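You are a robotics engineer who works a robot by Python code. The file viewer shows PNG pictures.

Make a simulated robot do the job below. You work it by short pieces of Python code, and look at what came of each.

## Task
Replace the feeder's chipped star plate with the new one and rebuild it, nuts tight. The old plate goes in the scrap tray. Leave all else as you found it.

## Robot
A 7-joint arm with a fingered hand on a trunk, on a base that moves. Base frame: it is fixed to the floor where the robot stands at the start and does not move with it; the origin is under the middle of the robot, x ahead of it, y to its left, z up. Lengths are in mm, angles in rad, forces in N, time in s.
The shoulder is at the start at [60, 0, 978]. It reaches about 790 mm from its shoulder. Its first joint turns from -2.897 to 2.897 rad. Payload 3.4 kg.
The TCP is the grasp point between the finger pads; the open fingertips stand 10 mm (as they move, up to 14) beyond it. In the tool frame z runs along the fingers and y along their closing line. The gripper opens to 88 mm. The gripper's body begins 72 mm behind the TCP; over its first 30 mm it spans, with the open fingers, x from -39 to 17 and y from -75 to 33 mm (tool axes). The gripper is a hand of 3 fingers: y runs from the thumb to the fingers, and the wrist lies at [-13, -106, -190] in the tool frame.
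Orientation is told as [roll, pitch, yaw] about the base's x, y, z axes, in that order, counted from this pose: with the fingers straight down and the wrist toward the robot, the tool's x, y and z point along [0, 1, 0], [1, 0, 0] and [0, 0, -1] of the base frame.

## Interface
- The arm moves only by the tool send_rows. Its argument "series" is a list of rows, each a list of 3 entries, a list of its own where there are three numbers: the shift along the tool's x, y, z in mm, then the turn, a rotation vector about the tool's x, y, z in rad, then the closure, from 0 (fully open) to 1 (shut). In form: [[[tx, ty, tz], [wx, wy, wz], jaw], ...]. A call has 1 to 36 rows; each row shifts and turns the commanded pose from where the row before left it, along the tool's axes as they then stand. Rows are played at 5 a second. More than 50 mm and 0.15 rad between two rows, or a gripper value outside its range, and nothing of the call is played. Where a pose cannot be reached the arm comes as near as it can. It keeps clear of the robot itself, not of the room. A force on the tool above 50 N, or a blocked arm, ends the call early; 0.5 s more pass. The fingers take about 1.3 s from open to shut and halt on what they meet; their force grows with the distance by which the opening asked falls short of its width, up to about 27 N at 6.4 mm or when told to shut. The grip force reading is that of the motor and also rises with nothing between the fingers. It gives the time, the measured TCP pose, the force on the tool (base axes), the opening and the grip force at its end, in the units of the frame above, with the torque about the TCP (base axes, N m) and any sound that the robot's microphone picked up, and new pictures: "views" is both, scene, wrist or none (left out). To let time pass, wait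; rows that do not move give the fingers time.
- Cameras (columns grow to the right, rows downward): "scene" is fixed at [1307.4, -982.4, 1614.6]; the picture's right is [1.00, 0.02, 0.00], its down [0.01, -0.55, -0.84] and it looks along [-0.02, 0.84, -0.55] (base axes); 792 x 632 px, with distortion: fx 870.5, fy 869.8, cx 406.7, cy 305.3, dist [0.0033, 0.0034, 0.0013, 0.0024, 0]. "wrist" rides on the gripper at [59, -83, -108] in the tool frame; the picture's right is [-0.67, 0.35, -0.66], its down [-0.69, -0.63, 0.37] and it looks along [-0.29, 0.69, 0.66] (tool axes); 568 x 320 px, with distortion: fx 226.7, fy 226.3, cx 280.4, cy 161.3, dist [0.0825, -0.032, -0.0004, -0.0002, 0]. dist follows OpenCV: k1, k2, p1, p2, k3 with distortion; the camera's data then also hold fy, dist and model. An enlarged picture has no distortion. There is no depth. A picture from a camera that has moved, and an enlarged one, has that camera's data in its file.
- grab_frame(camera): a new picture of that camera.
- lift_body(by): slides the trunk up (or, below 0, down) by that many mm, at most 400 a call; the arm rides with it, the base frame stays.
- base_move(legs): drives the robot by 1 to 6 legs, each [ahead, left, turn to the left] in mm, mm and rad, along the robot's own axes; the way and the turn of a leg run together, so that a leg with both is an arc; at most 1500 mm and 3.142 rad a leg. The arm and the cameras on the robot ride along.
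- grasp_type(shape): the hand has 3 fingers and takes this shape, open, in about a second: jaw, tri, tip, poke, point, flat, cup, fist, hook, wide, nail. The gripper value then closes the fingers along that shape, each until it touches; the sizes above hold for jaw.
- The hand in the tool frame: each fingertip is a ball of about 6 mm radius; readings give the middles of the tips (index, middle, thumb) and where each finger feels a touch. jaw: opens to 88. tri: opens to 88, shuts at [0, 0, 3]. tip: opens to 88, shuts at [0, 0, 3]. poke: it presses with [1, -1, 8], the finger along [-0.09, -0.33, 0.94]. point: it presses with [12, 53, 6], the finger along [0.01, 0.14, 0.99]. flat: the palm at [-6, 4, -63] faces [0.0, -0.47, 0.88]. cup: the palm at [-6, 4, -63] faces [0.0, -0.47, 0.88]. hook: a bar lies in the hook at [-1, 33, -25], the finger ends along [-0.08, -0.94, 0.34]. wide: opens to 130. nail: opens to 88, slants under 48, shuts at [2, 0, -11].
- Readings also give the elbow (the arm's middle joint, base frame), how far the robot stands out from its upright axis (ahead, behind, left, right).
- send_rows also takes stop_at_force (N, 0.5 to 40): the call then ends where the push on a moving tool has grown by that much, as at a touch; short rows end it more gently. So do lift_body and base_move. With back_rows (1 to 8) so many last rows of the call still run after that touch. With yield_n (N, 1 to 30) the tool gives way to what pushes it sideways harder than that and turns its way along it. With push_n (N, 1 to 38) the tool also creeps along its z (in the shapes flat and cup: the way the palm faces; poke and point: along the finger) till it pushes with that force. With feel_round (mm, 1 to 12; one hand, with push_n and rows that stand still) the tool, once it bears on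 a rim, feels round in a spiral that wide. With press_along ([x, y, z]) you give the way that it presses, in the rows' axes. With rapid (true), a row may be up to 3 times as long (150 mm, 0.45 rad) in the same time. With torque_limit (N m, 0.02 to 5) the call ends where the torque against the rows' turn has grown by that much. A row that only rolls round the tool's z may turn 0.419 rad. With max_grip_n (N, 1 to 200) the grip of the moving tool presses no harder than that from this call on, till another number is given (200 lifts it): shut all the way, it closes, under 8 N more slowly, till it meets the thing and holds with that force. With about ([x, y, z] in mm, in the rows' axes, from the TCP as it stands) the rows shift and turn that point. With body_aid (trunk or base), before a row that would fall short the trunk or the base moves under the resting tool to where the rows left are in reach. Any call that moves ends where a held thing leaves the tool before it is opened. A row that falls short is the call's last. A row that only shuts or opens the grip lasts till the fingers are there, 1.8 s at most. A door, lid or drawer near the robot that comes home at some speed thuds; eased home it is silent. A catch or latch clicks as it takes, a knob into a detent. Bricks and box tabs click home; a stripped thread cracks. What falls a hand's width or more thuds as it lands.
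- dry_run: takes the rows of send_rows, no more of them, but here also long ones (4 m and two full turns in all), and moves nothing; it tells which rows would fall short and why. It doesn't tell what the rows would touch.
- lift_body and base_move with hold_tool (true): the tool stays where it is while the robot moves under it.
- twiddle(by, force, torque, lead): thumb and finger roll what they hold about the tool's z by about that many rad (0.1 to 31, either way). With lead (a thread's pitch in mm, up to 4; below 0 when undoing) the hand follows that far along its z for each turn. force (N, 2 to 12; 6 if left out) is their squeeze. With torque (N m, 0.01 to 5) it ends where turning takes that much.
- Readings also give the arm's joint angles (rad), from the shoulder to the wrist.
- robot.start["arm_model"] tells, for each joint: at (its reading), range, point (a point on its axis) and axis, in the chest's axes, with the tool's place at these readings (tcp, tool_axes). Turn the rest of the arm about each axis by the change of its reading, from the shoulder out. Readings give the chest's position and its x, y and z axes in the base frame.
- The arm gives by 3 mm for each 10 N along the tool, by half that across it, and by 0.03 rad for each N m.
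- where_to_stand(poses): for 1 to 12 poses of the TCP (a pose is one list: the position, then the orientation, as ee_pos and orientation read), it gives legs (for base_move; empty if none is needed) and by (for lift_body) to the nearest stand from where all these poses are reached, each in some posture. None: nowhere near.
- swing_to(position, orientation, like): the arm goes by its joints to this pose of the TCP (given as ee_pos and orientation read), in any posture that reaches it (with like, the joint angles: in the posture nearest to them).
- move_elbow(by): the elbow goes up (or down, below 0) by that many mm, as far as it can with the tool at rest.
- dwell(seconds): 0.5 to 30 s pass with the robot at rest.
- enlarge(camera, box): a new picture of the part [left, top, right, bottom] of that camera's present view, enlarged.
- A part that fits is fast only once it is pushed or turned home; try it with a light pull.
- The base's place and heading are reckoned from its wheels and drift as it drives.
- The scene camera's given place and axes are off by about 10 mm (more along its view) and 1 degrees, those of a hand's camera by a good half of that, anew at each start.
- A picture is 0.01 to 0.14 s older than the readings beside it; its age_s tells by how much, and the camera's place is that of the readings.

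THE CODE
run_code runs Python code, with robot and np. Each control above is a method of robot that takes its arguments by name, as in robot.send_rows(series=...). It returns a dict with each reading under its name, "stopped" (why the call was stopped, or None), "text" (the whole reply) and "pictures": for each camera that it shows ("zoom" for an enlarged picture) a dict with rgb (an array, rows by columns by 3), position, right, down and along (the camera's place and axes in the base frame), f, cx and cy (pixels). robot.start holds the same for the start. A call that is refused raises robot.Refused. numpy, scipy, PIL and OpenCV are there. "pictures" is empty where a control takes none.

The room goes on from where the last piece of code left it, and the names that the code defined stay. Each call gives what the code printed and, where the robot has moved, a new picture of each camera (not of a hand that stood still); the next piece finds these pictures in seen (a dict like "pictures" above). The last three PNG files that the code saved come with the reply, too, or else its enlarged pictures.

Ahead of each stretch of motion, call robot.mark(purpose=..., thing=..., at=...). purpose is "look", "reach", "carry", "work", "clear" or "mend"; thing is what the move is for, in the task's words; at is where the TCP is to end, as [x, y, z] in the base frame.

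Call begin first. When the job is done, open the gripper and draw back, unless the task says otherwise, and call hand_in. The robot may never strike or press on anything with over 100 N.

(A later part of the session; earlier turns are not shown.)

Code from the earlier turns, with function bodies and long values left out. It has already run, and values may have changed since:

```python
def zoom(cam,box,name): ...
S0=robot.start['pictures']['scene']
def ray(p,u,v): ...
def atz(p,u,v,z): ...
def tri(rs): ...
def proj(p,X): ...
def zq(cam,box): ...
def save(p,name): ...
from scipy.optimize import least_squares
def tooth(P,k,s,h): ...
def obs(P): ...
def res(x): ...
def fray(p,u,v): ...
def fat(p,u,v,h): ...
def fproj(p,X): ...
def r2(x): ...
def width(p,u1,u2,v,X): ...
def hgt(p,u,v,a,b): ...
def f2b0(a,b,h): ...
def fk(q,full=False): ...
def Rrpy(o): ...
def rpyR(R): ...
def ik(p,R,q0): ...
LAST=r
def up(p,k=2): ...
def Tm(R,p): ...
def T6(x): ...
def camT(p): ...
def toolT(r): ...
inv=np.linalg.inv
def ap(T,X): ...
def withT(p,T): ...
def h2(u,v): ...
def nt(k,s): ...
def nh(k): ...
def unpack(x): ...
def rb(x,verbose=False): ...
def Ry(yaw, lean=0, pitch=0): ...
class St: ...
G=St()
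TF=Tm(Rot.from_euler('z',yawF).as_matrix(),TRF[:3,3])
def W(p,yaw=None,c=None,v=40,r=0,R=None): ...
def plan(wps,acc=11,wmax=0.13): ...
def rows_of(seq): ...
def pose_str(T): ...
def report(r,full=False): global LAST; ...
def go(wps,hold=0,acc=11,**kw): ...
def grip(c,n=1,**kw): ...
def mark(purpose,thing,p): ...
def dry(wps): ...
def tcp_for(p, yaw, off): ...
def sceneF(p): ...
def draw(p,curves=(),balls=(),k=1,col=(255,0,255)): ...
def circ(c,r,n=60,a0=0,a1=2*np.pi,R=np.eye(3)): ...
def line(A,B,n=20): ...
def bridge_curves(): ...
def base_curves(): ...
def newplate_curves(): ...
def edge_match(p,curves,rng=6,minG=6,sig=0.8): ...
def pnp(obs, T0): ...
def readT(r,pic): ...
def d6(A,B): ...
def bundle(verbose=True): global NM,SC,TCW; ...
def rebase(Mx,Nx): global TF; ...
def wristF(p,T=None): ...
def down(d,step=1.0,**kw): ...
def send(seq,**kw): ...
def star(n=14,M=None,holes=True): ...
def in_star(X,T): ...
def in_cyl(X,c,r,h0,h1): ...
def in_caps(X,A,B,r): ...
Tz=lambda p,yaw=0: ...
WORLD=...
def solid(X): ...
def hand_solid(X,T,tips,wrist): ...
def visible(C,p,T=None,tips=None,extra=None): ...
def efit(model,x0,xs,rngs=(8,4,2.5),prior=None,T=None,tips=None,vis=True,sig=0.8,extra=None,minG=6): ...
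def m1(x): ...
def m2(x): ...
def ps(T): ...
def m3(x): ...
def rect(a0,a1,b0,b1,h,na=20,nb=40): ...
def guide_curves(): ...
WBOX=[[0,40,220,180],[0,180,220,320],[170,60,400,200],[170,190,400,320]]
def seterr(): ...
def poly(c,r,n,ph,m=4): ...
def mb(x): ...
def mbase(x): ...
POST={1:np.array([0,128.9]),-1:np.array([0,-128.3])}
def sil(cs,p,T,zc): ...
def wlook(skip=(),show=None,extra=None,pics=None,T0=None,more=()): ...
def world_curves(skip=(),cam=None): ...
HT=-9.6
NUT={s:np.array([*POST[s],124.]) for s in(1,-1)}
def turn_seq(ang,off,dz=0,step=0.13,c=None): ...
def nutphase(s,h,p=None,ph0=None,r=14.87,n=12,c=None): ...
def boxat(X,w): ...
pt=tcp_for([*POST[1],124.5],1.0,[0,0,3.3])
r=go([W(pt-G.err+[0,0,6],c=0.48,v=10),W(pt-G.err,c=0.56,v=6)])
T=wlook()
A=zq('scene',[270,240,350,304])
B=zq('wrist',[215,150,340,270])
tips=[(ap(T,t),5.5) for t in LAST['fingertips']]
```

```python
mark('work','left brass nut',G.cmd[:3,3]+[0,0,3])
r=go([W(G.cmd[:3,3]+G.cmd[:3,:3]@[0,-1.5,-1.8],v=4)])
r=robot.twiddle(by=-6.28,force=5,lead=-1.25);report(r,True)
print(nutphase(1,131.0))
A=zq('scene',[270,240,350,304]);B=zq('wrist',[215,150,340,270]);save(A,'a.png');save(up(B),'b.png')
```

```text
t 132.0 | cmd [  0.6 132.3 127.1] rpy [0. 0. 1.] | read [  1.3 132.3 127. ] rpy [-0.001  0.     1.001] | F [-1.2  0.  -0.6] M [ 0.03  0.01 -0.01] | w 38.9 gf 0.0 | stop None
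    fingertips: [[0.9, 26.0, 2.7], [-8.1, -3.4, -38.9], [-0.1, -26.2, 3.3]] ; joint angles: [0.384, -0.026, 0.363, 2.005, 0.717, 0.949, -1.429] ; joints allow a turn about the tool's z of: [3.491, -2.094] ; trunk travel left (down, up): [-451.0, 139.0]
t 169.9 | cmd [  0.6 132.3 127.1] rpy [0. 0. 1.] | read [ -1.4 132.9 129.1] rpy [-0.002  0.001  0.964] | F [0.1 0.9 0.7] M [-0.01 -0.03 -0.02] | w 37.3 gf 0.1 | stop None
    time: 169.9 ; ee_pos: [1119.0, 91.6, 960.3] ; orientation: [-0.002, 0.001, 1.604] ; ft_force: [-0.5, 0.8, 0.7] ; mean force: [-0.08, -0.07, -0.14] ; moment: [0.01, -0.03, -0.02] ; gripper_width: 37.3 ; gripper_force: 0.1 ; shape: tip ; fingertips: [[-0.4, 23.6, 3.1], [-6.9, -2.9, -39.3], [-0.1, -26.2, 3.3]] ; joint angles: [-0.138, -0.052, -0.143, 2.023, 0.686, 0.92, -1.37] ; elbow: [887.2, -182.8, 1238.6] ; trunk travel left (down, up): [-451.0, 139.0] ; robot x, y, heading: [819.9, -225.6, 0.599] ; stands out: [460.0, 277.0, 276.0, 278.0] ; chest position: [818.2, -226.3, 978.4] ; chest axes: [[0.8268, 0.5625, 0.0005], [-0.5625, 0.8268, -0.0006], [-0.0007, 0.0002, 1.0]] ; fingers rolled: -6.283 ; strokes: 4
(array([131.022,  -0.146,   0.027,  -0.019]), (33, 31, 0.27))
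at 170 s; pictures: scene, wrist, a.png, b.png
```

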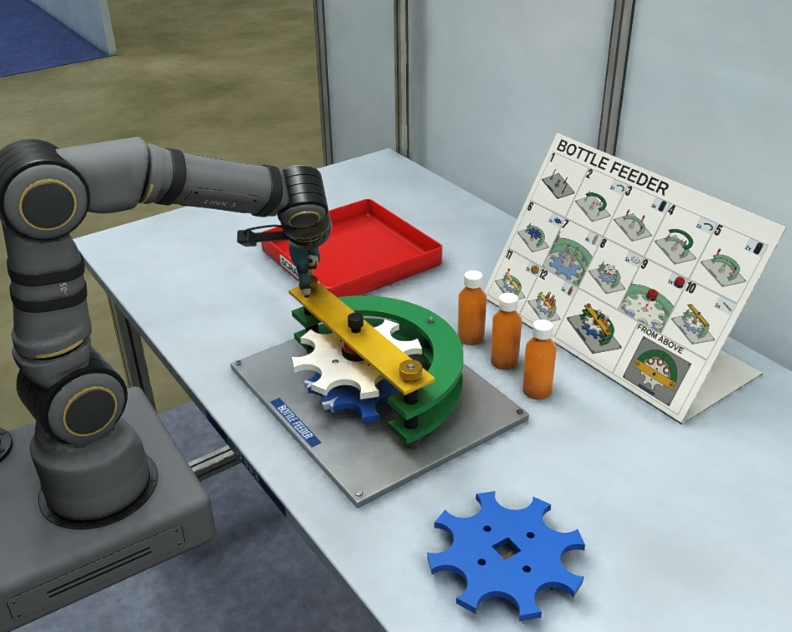

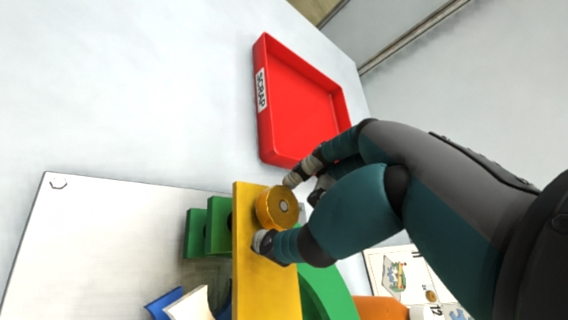

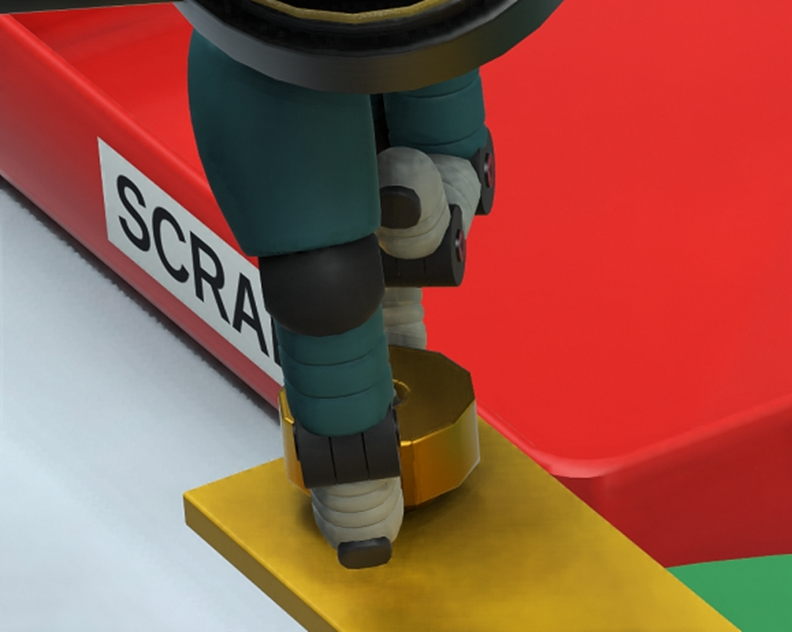

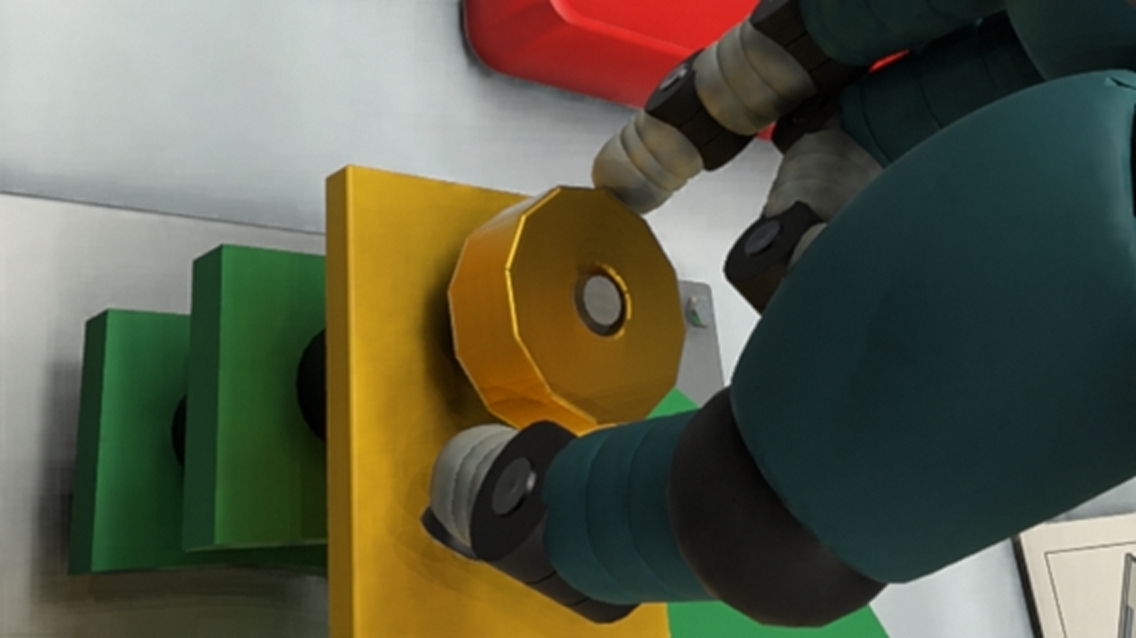

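```python
def resync(off=(0,0,0)):
    pic=zq('wrist',WBOX[0]);A_,B_=readT(LAST,pic);G.cmd=A_.copy();G.cmd[:3,3]=(A_[:3,3]+B_[:3,3])/2+off
resync([0,0.8,0]);G.c=0.56
PIV={1:np.array([-1.8,132.4])}
OFFN=np.array([-1.5,0,3.])
def yawof(T): return rpyR(T[:3,:3])[2]
def grip_center(r,R=14.6):
    t=np.array(r['fingertips'])[:,:2]
    f=lambda c:np.r_[np.linalg.norm(t-c[:2],axis=1)-c[2]-np.array([0,0,.5]),(c[0]+1.5)*.3]
    return least_squares(f,[-1.5,0,R+4.5]).x
y0=-0.9
pg=tcp_for([*PIV[1],125.7],y0,OFFN)
seq=plan([W(G.cmd[:3,3]+[0,0,9],c=0.4,v=8,r=4),W(pg+[0,0,13],y0,c=0.2,v=12)])
print(len(seq),robot.dry_run(series=rows_of(seq))['text'])
T_=G.cmd.copy();G.cmd=Tm(Ry(y0),pg);sq=turn_seq(3.2,OFFN,dz=.6,step=.25);print(len(sq),robot.dry_run(series=rows_of(seq)[:0]+[[[0,0,0],[0,0,0.3],.5]])['text'])
G.cmd=T_
q0=np.array(LAST['joint angles'])
Tch=Tm(np.array(LAST['chest axes']).T,LAST['chest position'])
def ikF(T,q0):
    X=inv(Tch)@TF@T;return ik(X[:3,3],X[:3,:3],q0)
for sgn,ys in((1,np.arange(1,3.01,.25)),(-1,np.arange(1,-2.1,-.25))):
    q=q0.copy()
    for y in ys:
        q,e=ikF(Tm(Ry(y),tcp_for([*PIV[1],126],y,OFFN)),q);print(round(y,2),q.round(2),round(e,1))
```

```text
19 every row is in reach
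fingertips at the last pose, as now bent (base frame): [[1142.0, 85.0, 971.0], [1115.0, 85.0, 1014.0], [1094.0, 98.0, 971.0]]
14 every row is in reach
fingertips at the last pose, as now bent (base frame): [[1125.0, 114.0, 958.0], [1125.0, 86.0, 1001.0], [1112.0, 66.0, 958.0]]
1.0 [-0.14 -0.04 -0.15  2.01  0.7   0.94 -1.41] 0.0
1.25 [-0.11  0.05 -0.15  1.91  0.72  1.12 -1.63] 0.0
1.5 [-0.09  0.15 -0.14  1.79  0.7   1.29 -1.82] 0.0
1.75 [-0.08  0.25 -0.12  1.67  0.66  1.45 -1.98] 0.0
2.0 [-0.08  0.34 -0.09  1.55  0.59  1.59 -2.14] 0.0
2.25 [-0.09  0.42 -0.05  1.43  0.51  1.72 -2.29] 0.0
2.5 [-0.1   0.49 -0.02  1.33  0.41  1.83 -2.45] 0.0
2.75 [-0.13  0.54  0.02  1.25  0.3   1.92 -2.62] 0.0
3.0 [-0.16  0.58  0.05  1.19  0.17  1.99 -2.81] 0.0
1.0 [-0.14 -0.04 -0.15  2.01  0.7   0.94 -1.41] 0.0
0.75 [-0.13 -0.13 -0.09  2.1   0.62  0.77 -1.12] 0.0
0.5 [-0.08 -0.19  0.02  2.17  0.47  0.62 -0.75] 0.0
0.25 [ 0.05 -0.24  0.22  2.2   0.24  0.54 -0.28] 0.0
0.0 [ 0.23 -0.27  0.46  2.21 -0.02  0.54  0.22] 0.0
-0.25 [ 0.41 -0.27  0.7   2.18 -0.23  0.62  0.68] 0.0
-0.5 [ 0.55 -0.24  0.91  2.12 -0.4   0.77  1.08] 0.0
-0.75 [ 0.61 -0.13  1.06  2.03 -0.59  0.98  1.45] 0.0
-1.0 [ 0.5   0.07  1.06  1.93 -0.75  1.24  1.79] 0.0
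-1.25 [ 0.37  0.23  1.01  1.81 -0.81  1.47  2.05] 0.0
-1.5 [ 0.27  0.35  0.94  1.69 -0.81  1.66  2.26] 0.0
-1.75 [ 0.19  0.45  0.88  1.57 -0.76  1.8   2.46] 0.0
-2.0 [ 0.14  0.53  0.83  1.45 -0.69  1.91  2.65] 0.0
at 170 s; pictures: scene, wrist, 166_zoom.png
```

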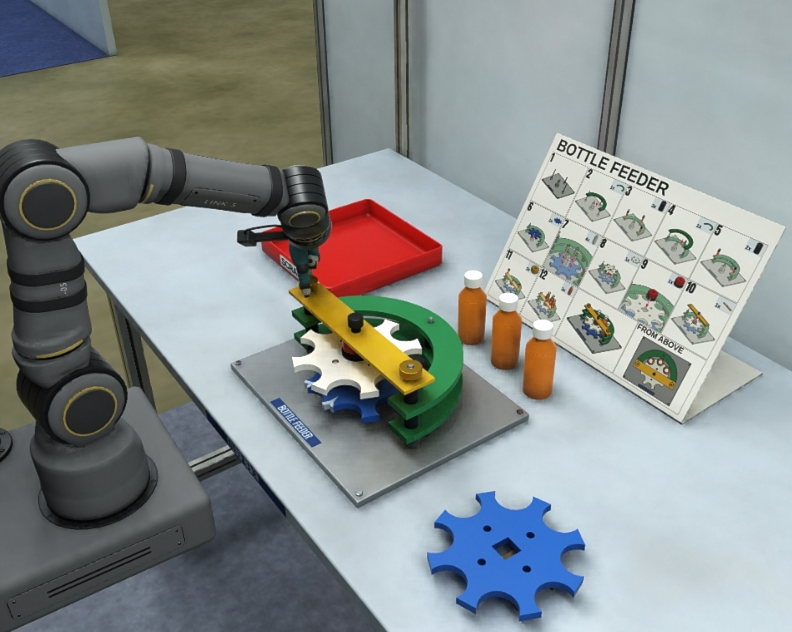

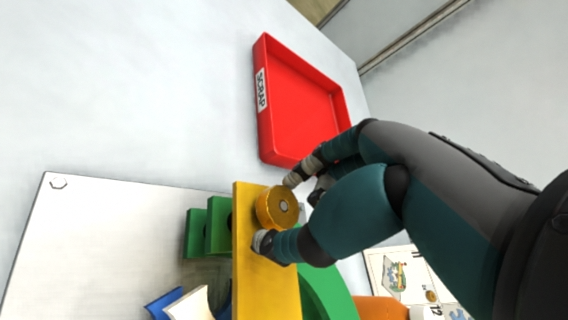

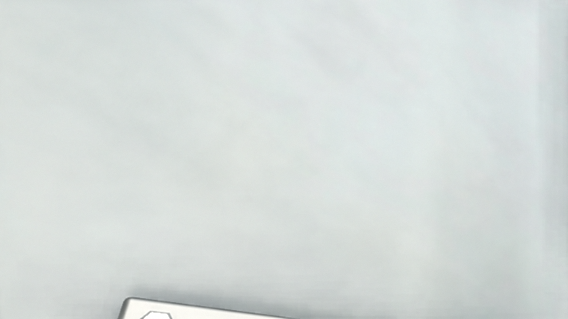

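```python
y0=-1.3
pg=tcp_for([*PIV[1],125.7],y0,OFFN)
mark('work','left brass nut',pg)
seq=plan([W(G.cmd[:3,3]+[0,0,9],0.7,c=0.4,v=8,r=4),W(pg+[0,0,13],y0,c=0.2,v=12)],wmax=0.148)
r=send(seq)
r=robot.grasp_type(shape='jaw');G.c=0;report(r)
r=go([W(pg+[0,0,3],c=0.45,v=8),W(pg,c=0.55,v=5)])
r=grip(0.8,max_grip_n=10)
gc=grip_center(r);print('centre',gc)
piv=np.array([gc[0],gc[1],3.])
seq=turn_seq(np.pi,piv,dz=0.63,step=0.25)
Tl=seq[-1][0].copy();Tl[2,3]+=1.5;seq+=[(Tl,G.c)]*3
r=send(seq)
print(grip_center(r),nutphase(1,131.6))
A=zq('scene',[270,240,350,304]);B=zq('wrist',[215,150,340,270]);save(A,'a.png');save(up(B),'b.png')
```

```text
t 174.3 | cmd [ -0.4 132.8 141.7] rpy [ 0.   0.  -1.3] | read [  0.6 131.9 142.3] rpy [ 0.003 -0.002 -1.298] | F [-0.2 -0.4 -0.2] M [-0.01 -0.01  0.01] | w 71.1 gf 0.0 | stop None
    fingertips: [[0.6, 40.4, 3.6], [-6.9, -2.9, -39.3], [0.3, -41.8, 3.6]] ; joint angles: [0.293, 0.204, 0.916, 1.768, -0.771, 1.515, 2.039] ; joints allow a turn about the tool's z of: [1.047, -4.189] ; trunk travel left (down, up): [-451.0, 139.0]
t 175.2 | cmd [ -0.4 132.8 141.7] rpy [ 0.   0.  -1.3] | read [  0.7 132.  142. ] rpy [ 0.003 -0.002 -1.298] | F [-0.1 -0.1 -0.1] M [ 0.02 -0.    0.04] | w 86.0 gf 0.1 | stop None
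    fingertips: [[4.7, 50.6, 1.5], [-9.5, 45.3, 4.5], [-0.1, -49.6, 1.5]] ; joint angles: [0.293, 0.204, 0.916, 1.768, -0.771, 1.515, 2.039] ; trunk travel left (down, up): [-451.0, 139.0]
t 176.8 | cmd [ -0.4 132.8 128.7] rpy [ 0.   0.  -1.3] | read [ -0.4 131.4 129.8] rpy [ 0.003 -0.002 -1.298] | F [-0.5 -0.  -0.6] M [0.01 0.   0.  ] | w 39.8 gf 0.1 | stop None
    fingertips: [[5.5, 24.9, 3.1], [-9.3, 26.9, 2.9], [-0.1, -26.2, 2.8]] ; joint angles: [0.337, 0.232, 0.97, 1.798, -0.799, 1.499, 2.079] ; joints allow a turn about the tool's z of: [1.396, -4.363] ; trunk travel left (down, up): [-451.0, 139.0]
t 178.4 | cmd [ -0.4 132.8 128.7] rpy [ 0.   0.  -1.3] | read [ -0.5 132.  129.5] rpy [ 0.003 -0.002 -1.298] | F [0.9 2.3 0.9] M [ 0.01 -0.01 -0.01] | w 24.8 gf 9.8 | stop None
    mean force: [-0.22, 0.56, -0.02] ; fingertips: [[5.2, 17.2, 3.1], [-9.1, 17.1, 2.9], [0.9, -18.4, 1.9]] ; touch: [[4.6, 14.0, 3.9], [-7.3, 12.5, 2.0], [-1.2, -13.7, 2.3]] ; joint angles: [0.335, 0.234, 0.97, 1.799, -0.799, 1.499, 2.08] ; joints allow a turn about the tool's z of: [1.396, -4.363] ; trunk travel left (down, up): [-451.0, 139.0]
centre [-1.756  0.257 18.345]
t 182.4 | cmd [ -3.6 131.4 130.8] rpy [0.    0.    1.842] | read [ -4.2 130.9 130.7] rpy [-0.003  0.     1.843] | F [ 0.8  0.5 -1.6] M [-0.02  0.02 -0.02] | w 24.5 gf 7.0 | stop None
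    mean force: [0.86, 1.63, -0.45] ; fingertips: [[5.2, 17.2, 3.1], [-9.4, 17.3, 1.9], [-0.3, -17.8, 1.4]] ; touch: [[2.9, 13.0, 3.0], [-8.1, 12.8, 2.4], [-0.1, -13.8, 2.2]] ; joint angles: [-0.126, 0.279, -0.166, 1.623, 0.649, 1.517, -2.054] ; joints allow a turn about the tool's z of: [4.538, -1.222] ; trunk travel left (down, up): [-451.0, 139.0]
[-2.059  0.703 18.086] (array([131.73 ,   0.323,   0.034,  -0.012]), (29, 25, 0.27))
at 182 s; pictures: scene, wrist, a.png, b.png
```

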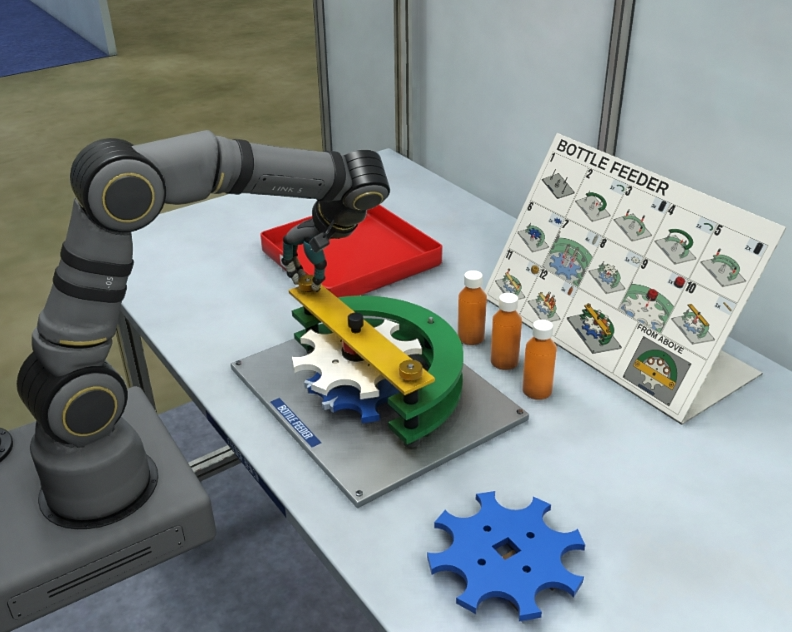

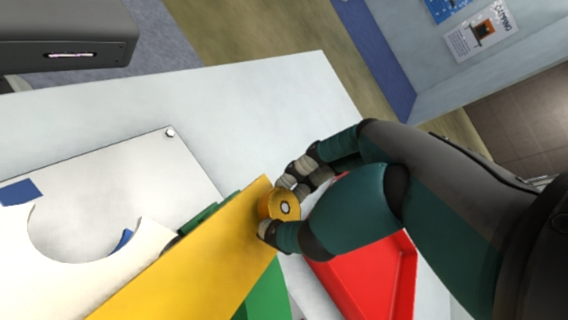

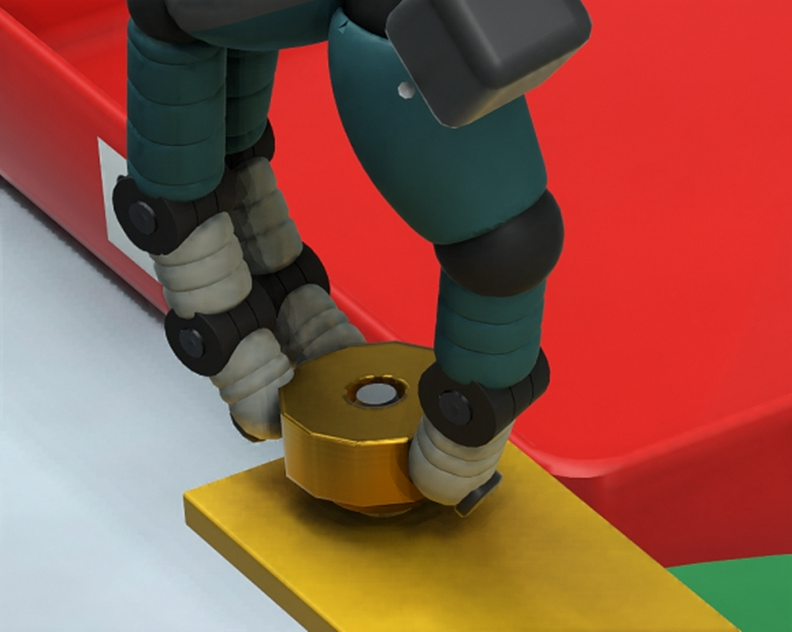

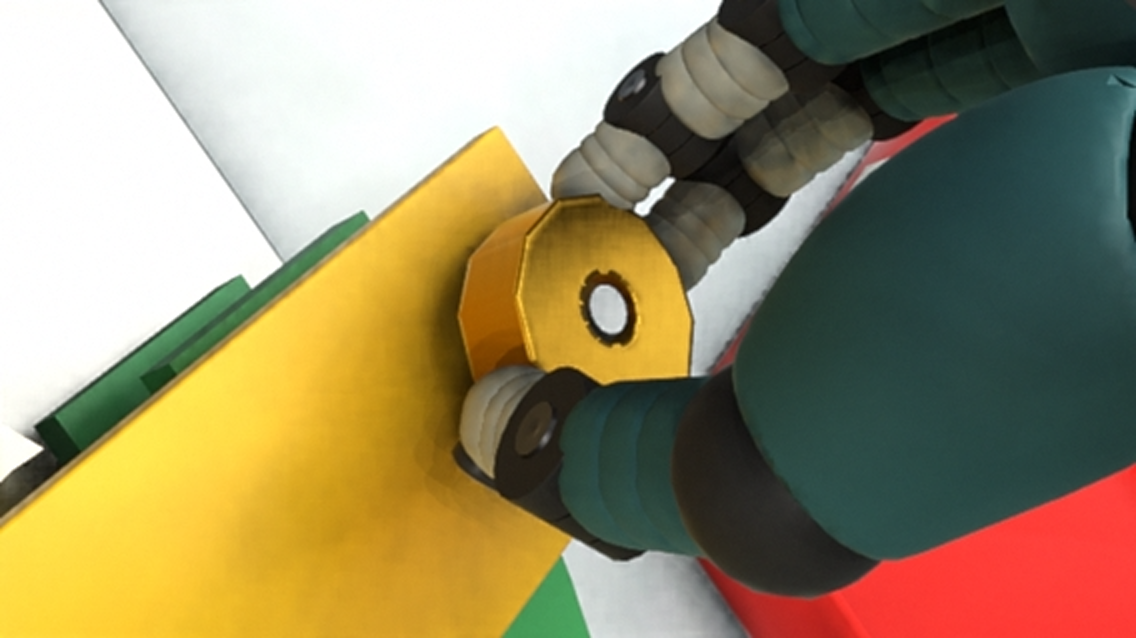

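```python
def stroke_seq(pivxy,hgrip,ya,yb,dz,off,c_open,c_shut,pull=1.5,ret_step=0.34,step=0.26,hold=2):
    """open, swing back to ya, shut, turn to yb"""
    keep=(G.cmd.copy(),G.c);seq=[(G.cmd.copy(),c_open)]
    def arc(y_from,y_to,p_from,p_to,step,c):
        n=int(np.ceil(abs(y_to-y_from)/step))+1;w=np.ones(n);w[0]=w[-1]=.5;out=[]
        for f in np.cumsum(w)/w.sum():
            y=y_from+(y_to-y_from)*f;out.append((Tm(Ry(y),tcp_for(p_from+(p_to-p_from)*f,y,off)),c))
        return out
    y=yawof(G.cmd);y+=2*np.pi*np.round((yb-y)/(2*np.pi));pc=ap(G.cmd,off);pa=np.array([*pivxy,hgrip])
    seq+=arc(y,ya,pc,pa,ret_step,c_open);seq.append((seq[-1][0].copy(),c_shut))
    seq+=arc(ya,yb,pa,pa+[0,0,dz],step,c_shut)
    if pull:
        Tl=seq[-1][0].copy();Tl[2,3]+=pull;seq+=[(Tl,c_shut)]*hold
    return seq
def brief(r): return 't %.1f F %s Mz %.2f w %.1f gf %.1f'%(r['time'],(TF[:3,:3].T@np.array(r.get('mean force',r['ft_force']))).round(1),r['moment'][2],r['gripper_width'],r['gripper_force'])
import io,contextlib
def quiet(f,*a,**k):
    b=io.StringIO()
    with contextlib.redirect_stdout(b): r=f(*a,**k)
    if r['stopped'] or 'sound' in r['text'] or 'short' in r['text']: print(b.getvalue())
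    return r
hn=131.73;PIV[1]=np.array([-1.9,132.2])
for i in range(5):
    r=quiet(send,stroke_seq(PIV[1],hn-5.3,-1.3,1.84,0.63,OFFN,0.54,0.8,pull=1.8))
    b=nutphase(1,hn+0.63);b2=nutphase(1,hn+2.2)
    if b2[1][1]>b[1][1]: b=b2
    print(i,brief(r),grip_center(r).round(1),b)
    rise=b[0][0]-hn;hn=b[0][0]
    if r['stopped'] or not 0.3<rise<1.1: break
A=zq('scene',[270,240,350,304]);B=zq('wrist',[215,150,340,270]);save(A,'a.png');save(up(B),'b.png')
```

```text
0 t 190.5 F [ 0.2 -1.3 -1.3] Mz -0.01 w 23.9 gf 10.4 [-2.2  0.7 18.1] (array([132.336,   0.312,   0.088,  -0.039]), (28, 23, 0.29))
1 t 198.5 F [-1.8  0.6 -0.5] Mz -0.04 w 22.9 gf 10.2 [-2.8 -0.5 18. ] (array([132.949,   0.333,   0.058,  -0.026]), (30, 28, 0.28))
2 t 207.1 F [-1.3 -1.1 -3.3] Mz -0.03 w 23.6 gf 10.1 [-2.2  0.4 18.4] (array([133.573,   0.323,   0.074,  -0.028]), (34, 29, 0.3))
3 t 215.6 F [ 1.4 -2.1 -1.1] Mz -0.05 w 21.8 gf 9.5 [-2.4  0.4 17.1] (array([134.186,   0.29 ,   0.081,  -0.031]), (38, 30, 0.3))
4 t 224.0 F [ 1.1 -1.9 -1.3] Mz 0.01 w 22.7 gf 10.4 [-1.9  0.3 16.9] (array([135.106,   0.286,  -0.232,   0.122]), (41, 36, 0.16))
at 224 s; pictures: scene, wrist, a.png, b.png
```

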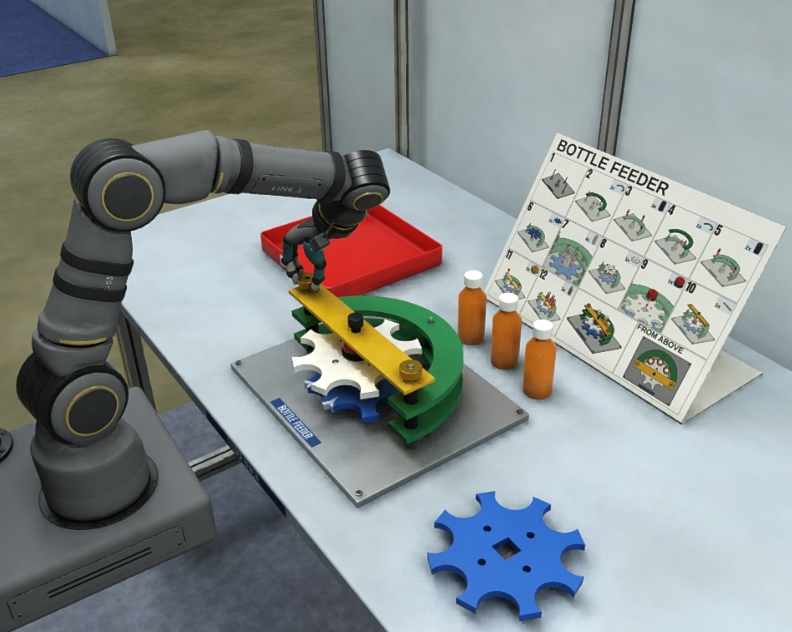

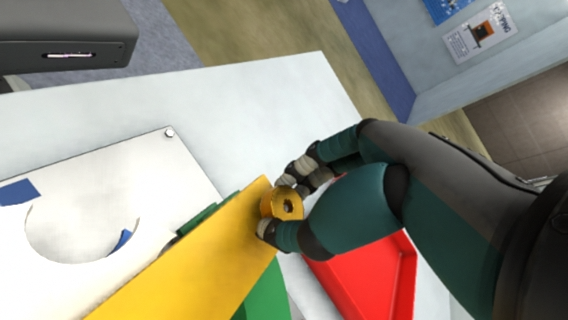

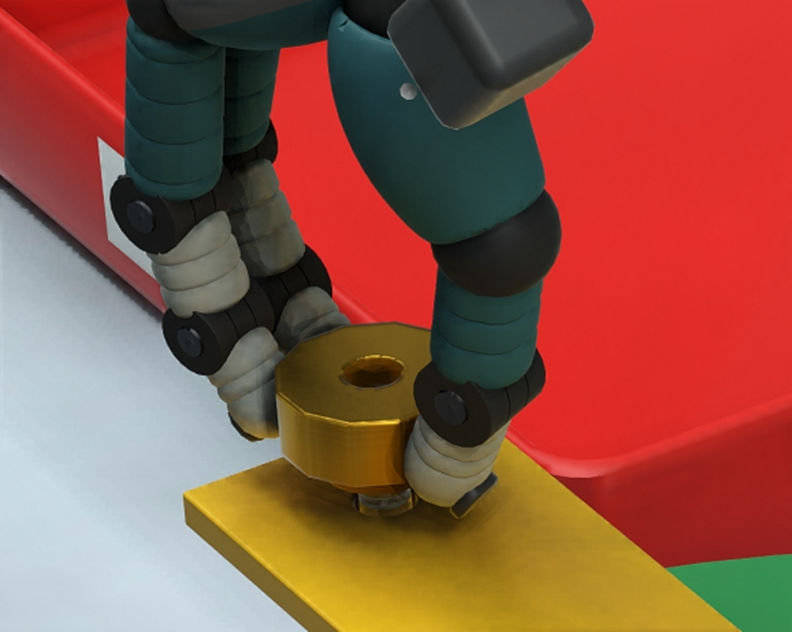

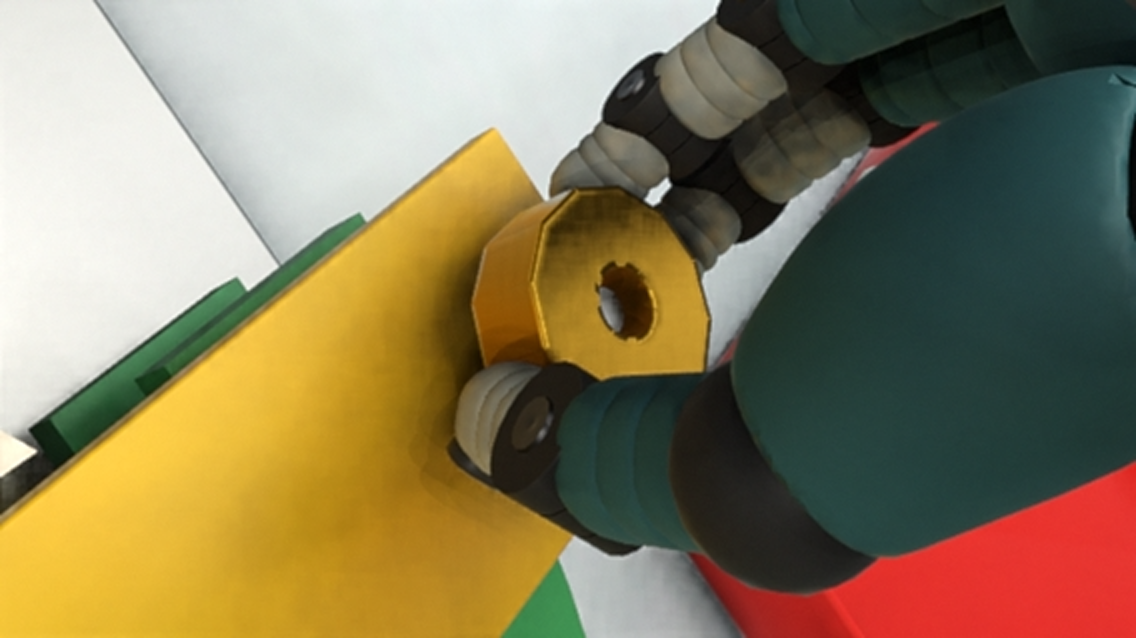

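```python
report(LAST,True)
for c,t,q,ch,st in G.log[-9:]: print(c[:3,3].round(1),t[:3,3].round(1),q,ch)
T=wlook()
```

```text
t 224.0 | cmd [ -3.3 131.8 134.3] rpy [0.   0.   1.84] | read [ -3.4 131.6 129.3] rpy [-0.002 -0.006  1.848] | F [ 1.1 -1.9 -1.3] M [-0.03  0.01  0.01] | w 22.7 gf 10.4 | stop None
    time: 224.0 ; ee_pos: [1118.2, 89.3, 960.5] ; orientation: [-0.002, -0.006, 2.488] ; ft_force: [2.0, -0.9, -1.3] ; moment: [-0.03, -0.01, 0.01] ; gripper_width: 22.7 ; gripper_force: 10.4 ; shape: jaw ; fingertips: [[4.7, 15.8, 3.3], [-9.2, 15.6, 2.3], [0.9, -16.9, 2.3]] ; touch: [[3.2, 13.2, 2.9], [-8.2, 11.9, 3.0], [0.4, -14.0, 1.9]] ; joint angles: [-0.178, 0.284, -0.227, 1.621, 0.667, 1.527, -2.065] ; elbow: [948.1, -126.6, 1219.0] ; joints allow a turn about the tool's z of: [4.538, -1.396] ; trunk travel left (down, up): [-451.0, 139.0] ; robot x, y, heading: [819.9, -225.6, 0.599] ; stands out: [518.0, 277.0, 276.0, 278.0] ; chest position: [818.3, -227.3, 977.0] ; chest axes: [[0.8268, 0.5624, 0.0], [-0.5624, 0.8268, -0.0003], [-0.0002, 0.0002, 1.0]]
[ -0.4 132.8 128.7] [ -0.4 131.4 129.8] [0.337, 0.232, 0.97, 1.798, -0.799, 1.499, 2.079] [818.2, -226.1, 978.5]
[ -0.4 132.8 128.7] [ -0.5 132.  129.5] [0.335, 0.234, 0.97, 1.799, -0.799, 1.499, 2.08] [818.0, -225.9, 978.5]
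[ -3.6 131.4 130.8] [ -4.2 130.9 130.7] [-0.126, 0.279, -0.166, 1.623, 0.649, 1.517, -2.054] [818.4, -225.9, 978.5]
[ -3.3 131.8 131.9] [ -4.3 130.7 131.7] [-0.155, 0.279, -0.201, 1.623, 0.656, 1.524, -2.056] [818.5, -226.3, 978.4]
[ -3.3 131.8 132.5] [ -4.3 131.  130.4] [-0.159, 0.283, -0.201, 1.62, 0.654, 1.524, -2.056] [818.3, -226.2, 978.5]
[ -3.3 131.8 133.1] [ -3.5 131.3 129.4] [-0.182, 0.284, -0.229, 1.621, 0.663, 1.525, -2.061] [818.5, -226.2, 978.5]
[ -3.3 131.8 133.7] [ -3.9 131.4 129. ] [-0.161, 0.284, -0.206, 1.621, 0.661, 1.527, -2.061] [818.3, -227.2, 977.0]
[ -3.3 131.8 134.3] [ -3.4 131.6 129.3] [-0.178, 0.284, -0.227, 1.621, 0.667, 1.527, -2.065] [818.3, -227.3, 977.0]
[ -3.3 131.8 134.3] [ -3.4 131.6 129.3] [-0.178, 0.284, -0.227, 1.621, 0.667, 1.527, -2.065] [818.3, -227.3, 977.0]
TRUE [ -3.2 126.5 131.5] rpy [-0.007 -0.003  1.845] true-cmd [ 0.111 -5.277 -2.799  0.004 -0.006  0.004] | true-read [ 0.2 -5.1  2.2] [-0.8 -3.6  1.6] sd [0.04 0.06 0.09] (113, 100, 0.22) coarse [ 1.5  0.  -3. ]
at 224 s; pictures: 198_zoom.png, 199_zoom.png, 200_zoom.png
```

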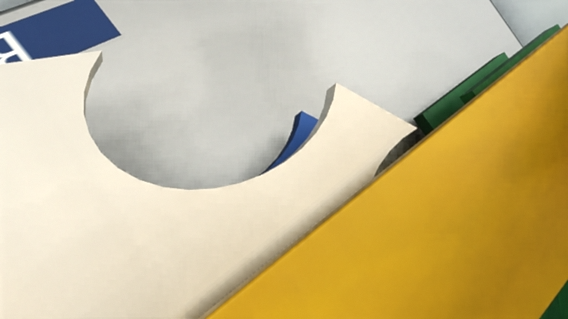

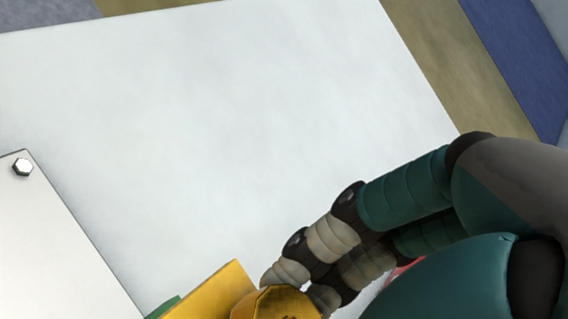

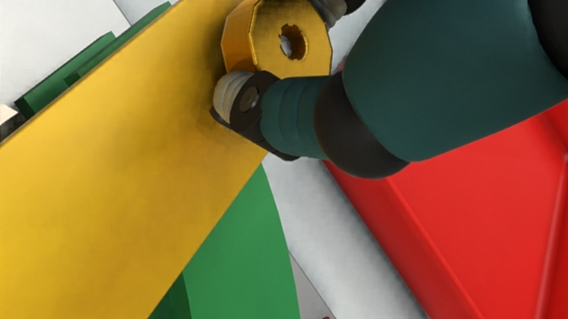

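```python
G.cmd[2,3]=131.0
r=go([W(G.cmd[:3,3]+[0,0,3],v=2)],hold=3)
b=nutphase(1,138);b2=nutphase(1,135.1);print(b,b2)
A=zq('scene',[270,240,350,304]);B=zq('wrist',[215,150,340,270]);save(A,'a.png');save(up(B),'b.png')
```

```text
t 225.2 | cmd [ -3.3 131.8 134. ] rpy [0.   0.   1.84] | read [ -3.8 132.9 133.7] rpy [-0.003 -0.001  1.844] | F [-0.1 -1.4 -1.1] M [-0.02  0.03 -0.01] | w 22.2 gf 9.8 | stop None
    mean force: [1.21, -1.22, -1.7] ; fingertips: [[4.7, 15.8, 3.3], [-9.2, 15.6, 2.3], [0.9, -16.9, 2.3]] ; touch: [[2.8, 13.1, 3.3], [-8.1, 13.5, 3.4], [-1.0, -13.7, 1.5]] ; joint angles: [-0.178, 0.278, -0.225, 1.616, 0.663, 1.531, -2.053] ; joints allow a turn about the tool's z of: [4.363, -1.222] ; trunk travel left (down, up): [-451.0, 139.0]
(array([138.566,   0.262,  -0.133,   0.066]), (33, 22, 0.5)) (array([135.274,   0.312,  -0.289,   0.146]), (6, 6, 0.2))
at 225 s; pictures: scene, wrist, a.png, b.png
```

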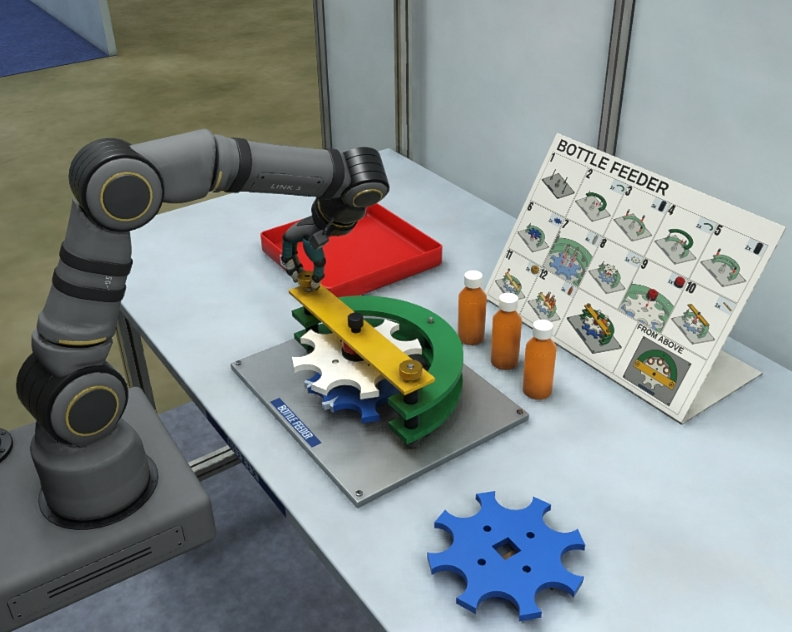

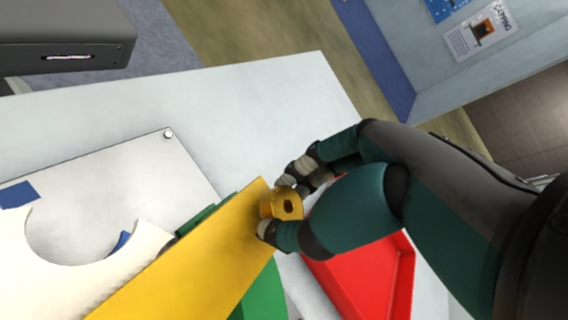

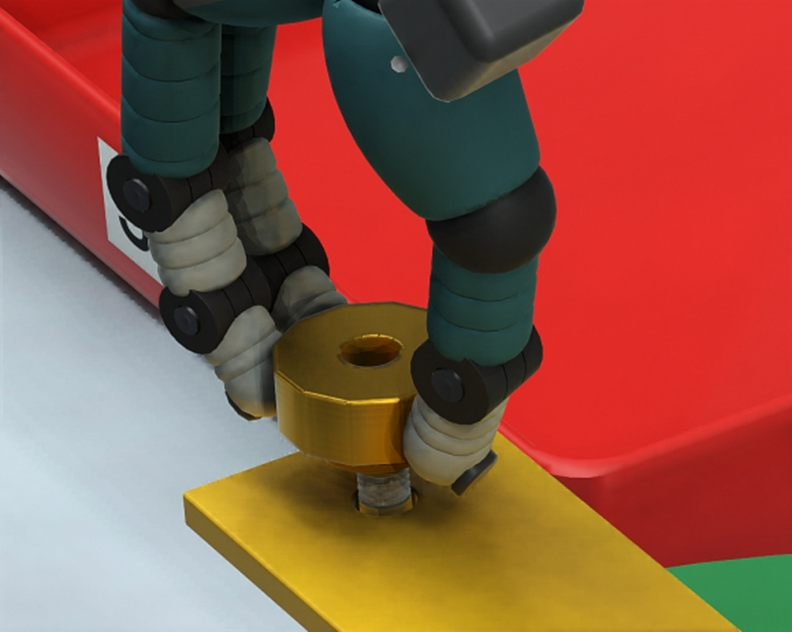

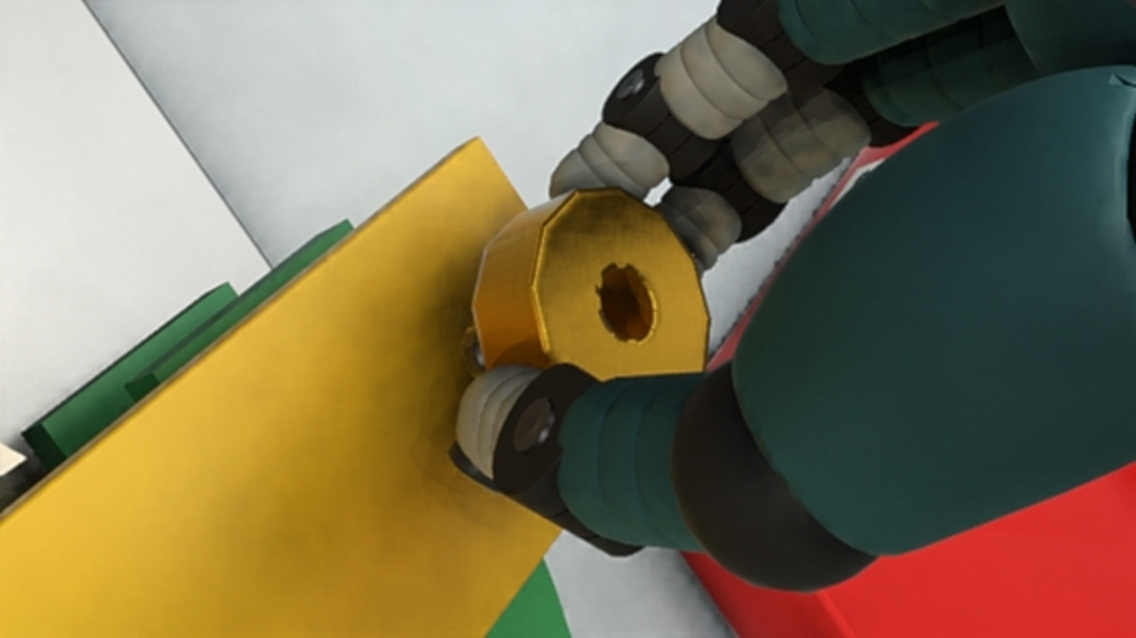

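```python
NSPOT={1:(np.array([120,-320.]),-0.5),-1:(np.array([112,-258.]),-0.4)}
p0=G.cmd[:3,3].copy();sp,yw=NSPOT[1]
pe=tcp_for([*sp,HT+10.3],yw,OFFN)
mark('carry','left brass nut',pe)
seq=plan([W(p0+[0,0,16],v=8),W(p0+[0,0,42],r=20,v=25),W([85,-170,165],-0.1,r=80),W(pe+[0,0,70],yw,r=35),W(pe+[0,0,20],v=30),W(pe+[0,0,5],v=10)],wmax=0.148)
r=send(seq)
r=down(10,1.0,stop_at_force=2)
A=zq('scene',boxat([*sp,10],110));B=zq('wrist',[215,150,340,270]);save(draw(sceneF(A),[circ([*sp,HT+17.2],14.9,24)]),'a.png');save(up(B),'b.png')
```

```text
t 231.7 | cmd [ 120.7 -318.7    8.7] rpy [ 0.   0.  -0.5] | read [ 119.7 -317.5    6.1] rpy [ 0.002  0.004 -0.495] | F [ 0.3 -0.2 -0.3] M [ 0.02  0.01 -0.03] | w 22.7 gf 9.6 | stop None
    fingertips: [[5.2, 16.6, 3.2], [-9.1, 16.9, 3.2], [0.1, -16.9, 1.8]] ; touch: [[3.9, 13.9, 2.5], [-7.6, 14.1, 3.2], [-0.5, -13.5, 2.8]] ; joint angles: [0.344, 0.916, -0.555, 1.152, 0.902, 0.644, -0.712] ; joints allow a turn about the tool's z of: [1.222, -0.698] ; trunk travel left (down, up): [-451.0, 139.0]
t 234.2 | cmd [ 120.7 -318.7   -0.4] rpy [ 0.   0.  -0.5] | read [ 120.6 -317.9   -0.4] rpy [ 0.002  0.002 -0.495] | F [-0.9  0.5  0.2] M [-0.03 -0.01  0.  ] | w 23.4 gf 10.1 | stop stopped in row 10: the force on the tool changed by as much as was asked; the commanded pose now lies on the row's line, as far along as the tool got
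    fingertips: [[5.2, 16.6, 3.2], [-9.1, 16.9, 3.2], [0.1, -16.9, 1.8]] ; touch: [[4.2, 13.5, 3.0], [-8.2, 13.9, 2.8], [-1.8, -12.7, 2.5]] ; joint angles: [0.349, 0.929, -0.545, 1.148, 0.906, 0.634, -0.717] ; joints allow a turn about the tool's z of: [1.222, -0.698] ; trunk travel left (down, up): [-452.0, 138.0] ; stopped in row 10: the force on the tool changed by as much as was asked; the commanded pose now lies on the row's line, as far along as the tool got
at 234 s; pictures: scene, wrist, a.png, b.png
```

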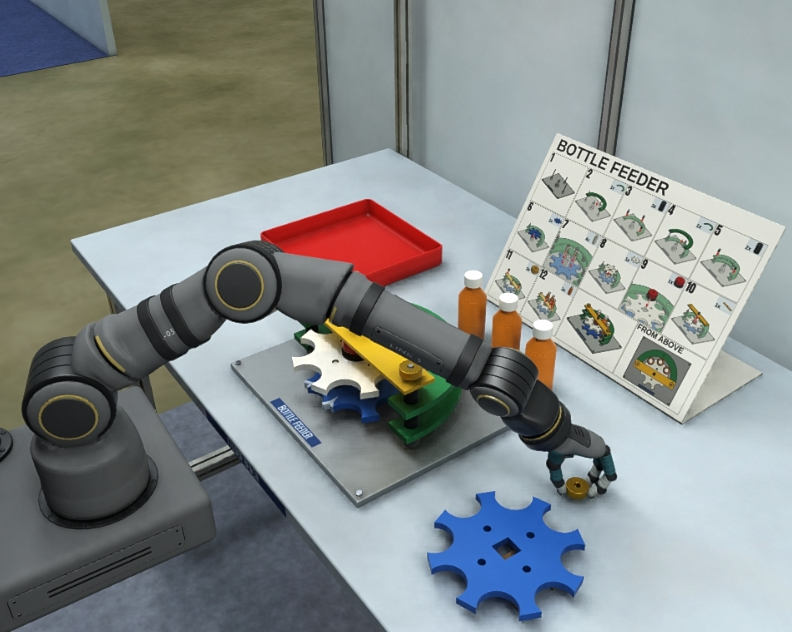

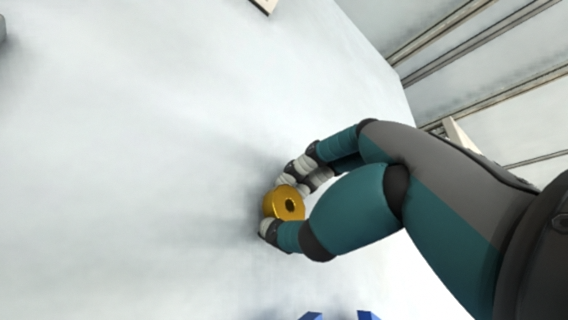

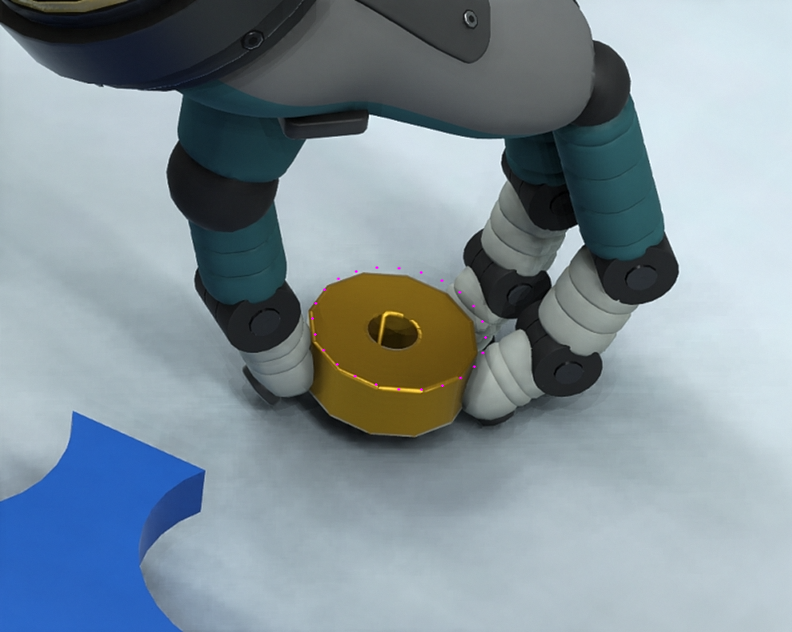

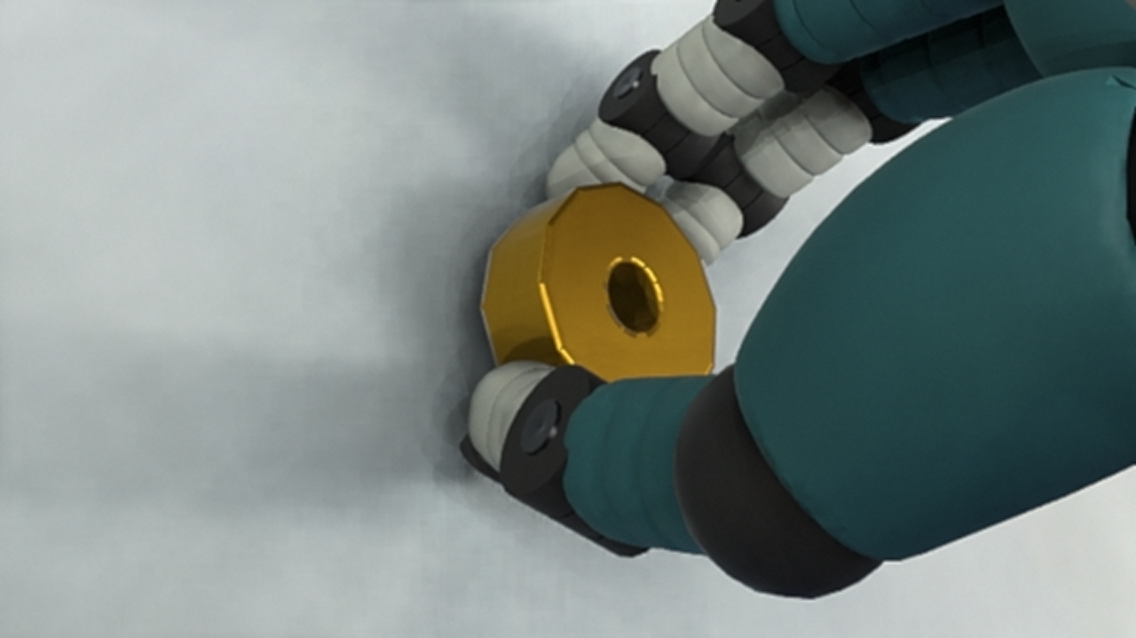

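```python
NPUT={1:G.cmd.copy()};WORLD['nuts'][1]=np.array([119,-320,HT])
p0=G.cmd[:3,3].copy()
mark('clear','left brass nut',p0+[0,0,40])
r=quiet(grip,0.52)
G.err=np.array([0,-0.5,0.]);ya=-1.9
pt=tcp_for(NUT[-1],ya,OFFN)
wps=[W(p0+[0,0,30],v=15),W([85,-260,170],-0.9,r=70),W(pt+[0,0,48],ya,r=25),W(pt+[0,0,18],v=15)]
seq=plan(wps,wmax=.148);print(len(seq),robot.dry_run(series=rows_of(seq))['text'])
mark('reach','right brass nut',pt)
r=send(seq)
T=wlook(show='a.png',more=poly([0.1,-128.2,129.3],14.87,12,0,3));print(pt,LAST['elbow'])
```

```text
18 every row is in reach
fingertips at the last pose, as now bent (base frame): [[1290.0, -141.0, 974.0], [1275.0, -145.0, 973.0], [1268.0, -90.0, 975.0]]
t 240.4 | cmd [   1.4 -128.8  145. ] rpy [ 0.   0.  -1.9] | read [   0.2 -126.3  146. ] rpy [-0.005  0.002 -1.895] | F [-0.3  0.6 -0.1] M [-0.03 -0.    0.  ] | w 41.2 gf 0.0 | stop None
    fingertips: [[3.9, 26.5, 2.8], [-9.9, 27.8, 3.7], [-0.1, -27.3, 2.3]] ; joint angles: [-0.88, 0.916, -1.641, 1.625, 0.332, 1.302, 1.148] ; joints allow a turn about the tool's z of: [0.873, -3.84] ; trunk travel left (down, up): [-452.0, 138.0]
TRUE [   1.6 -126.4  144.8] rpy [-0.005 -0.007 -1.898] true-cmd [ 0.169  2.414 -0.247 -0.005  0.007  0.002] | true-read [ 1.4 -0.1 -1.3] [-1.1  1.5 -1.4] sd [0.03 0.04 0.06] (500, 471, 0.27) coarse [0.  1.5 0. ]
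[   1.419 -128.785  127.   ] [921.7, 10.8, 1139.2]
at 240 s; pictures: scene, wrist, a.png
```

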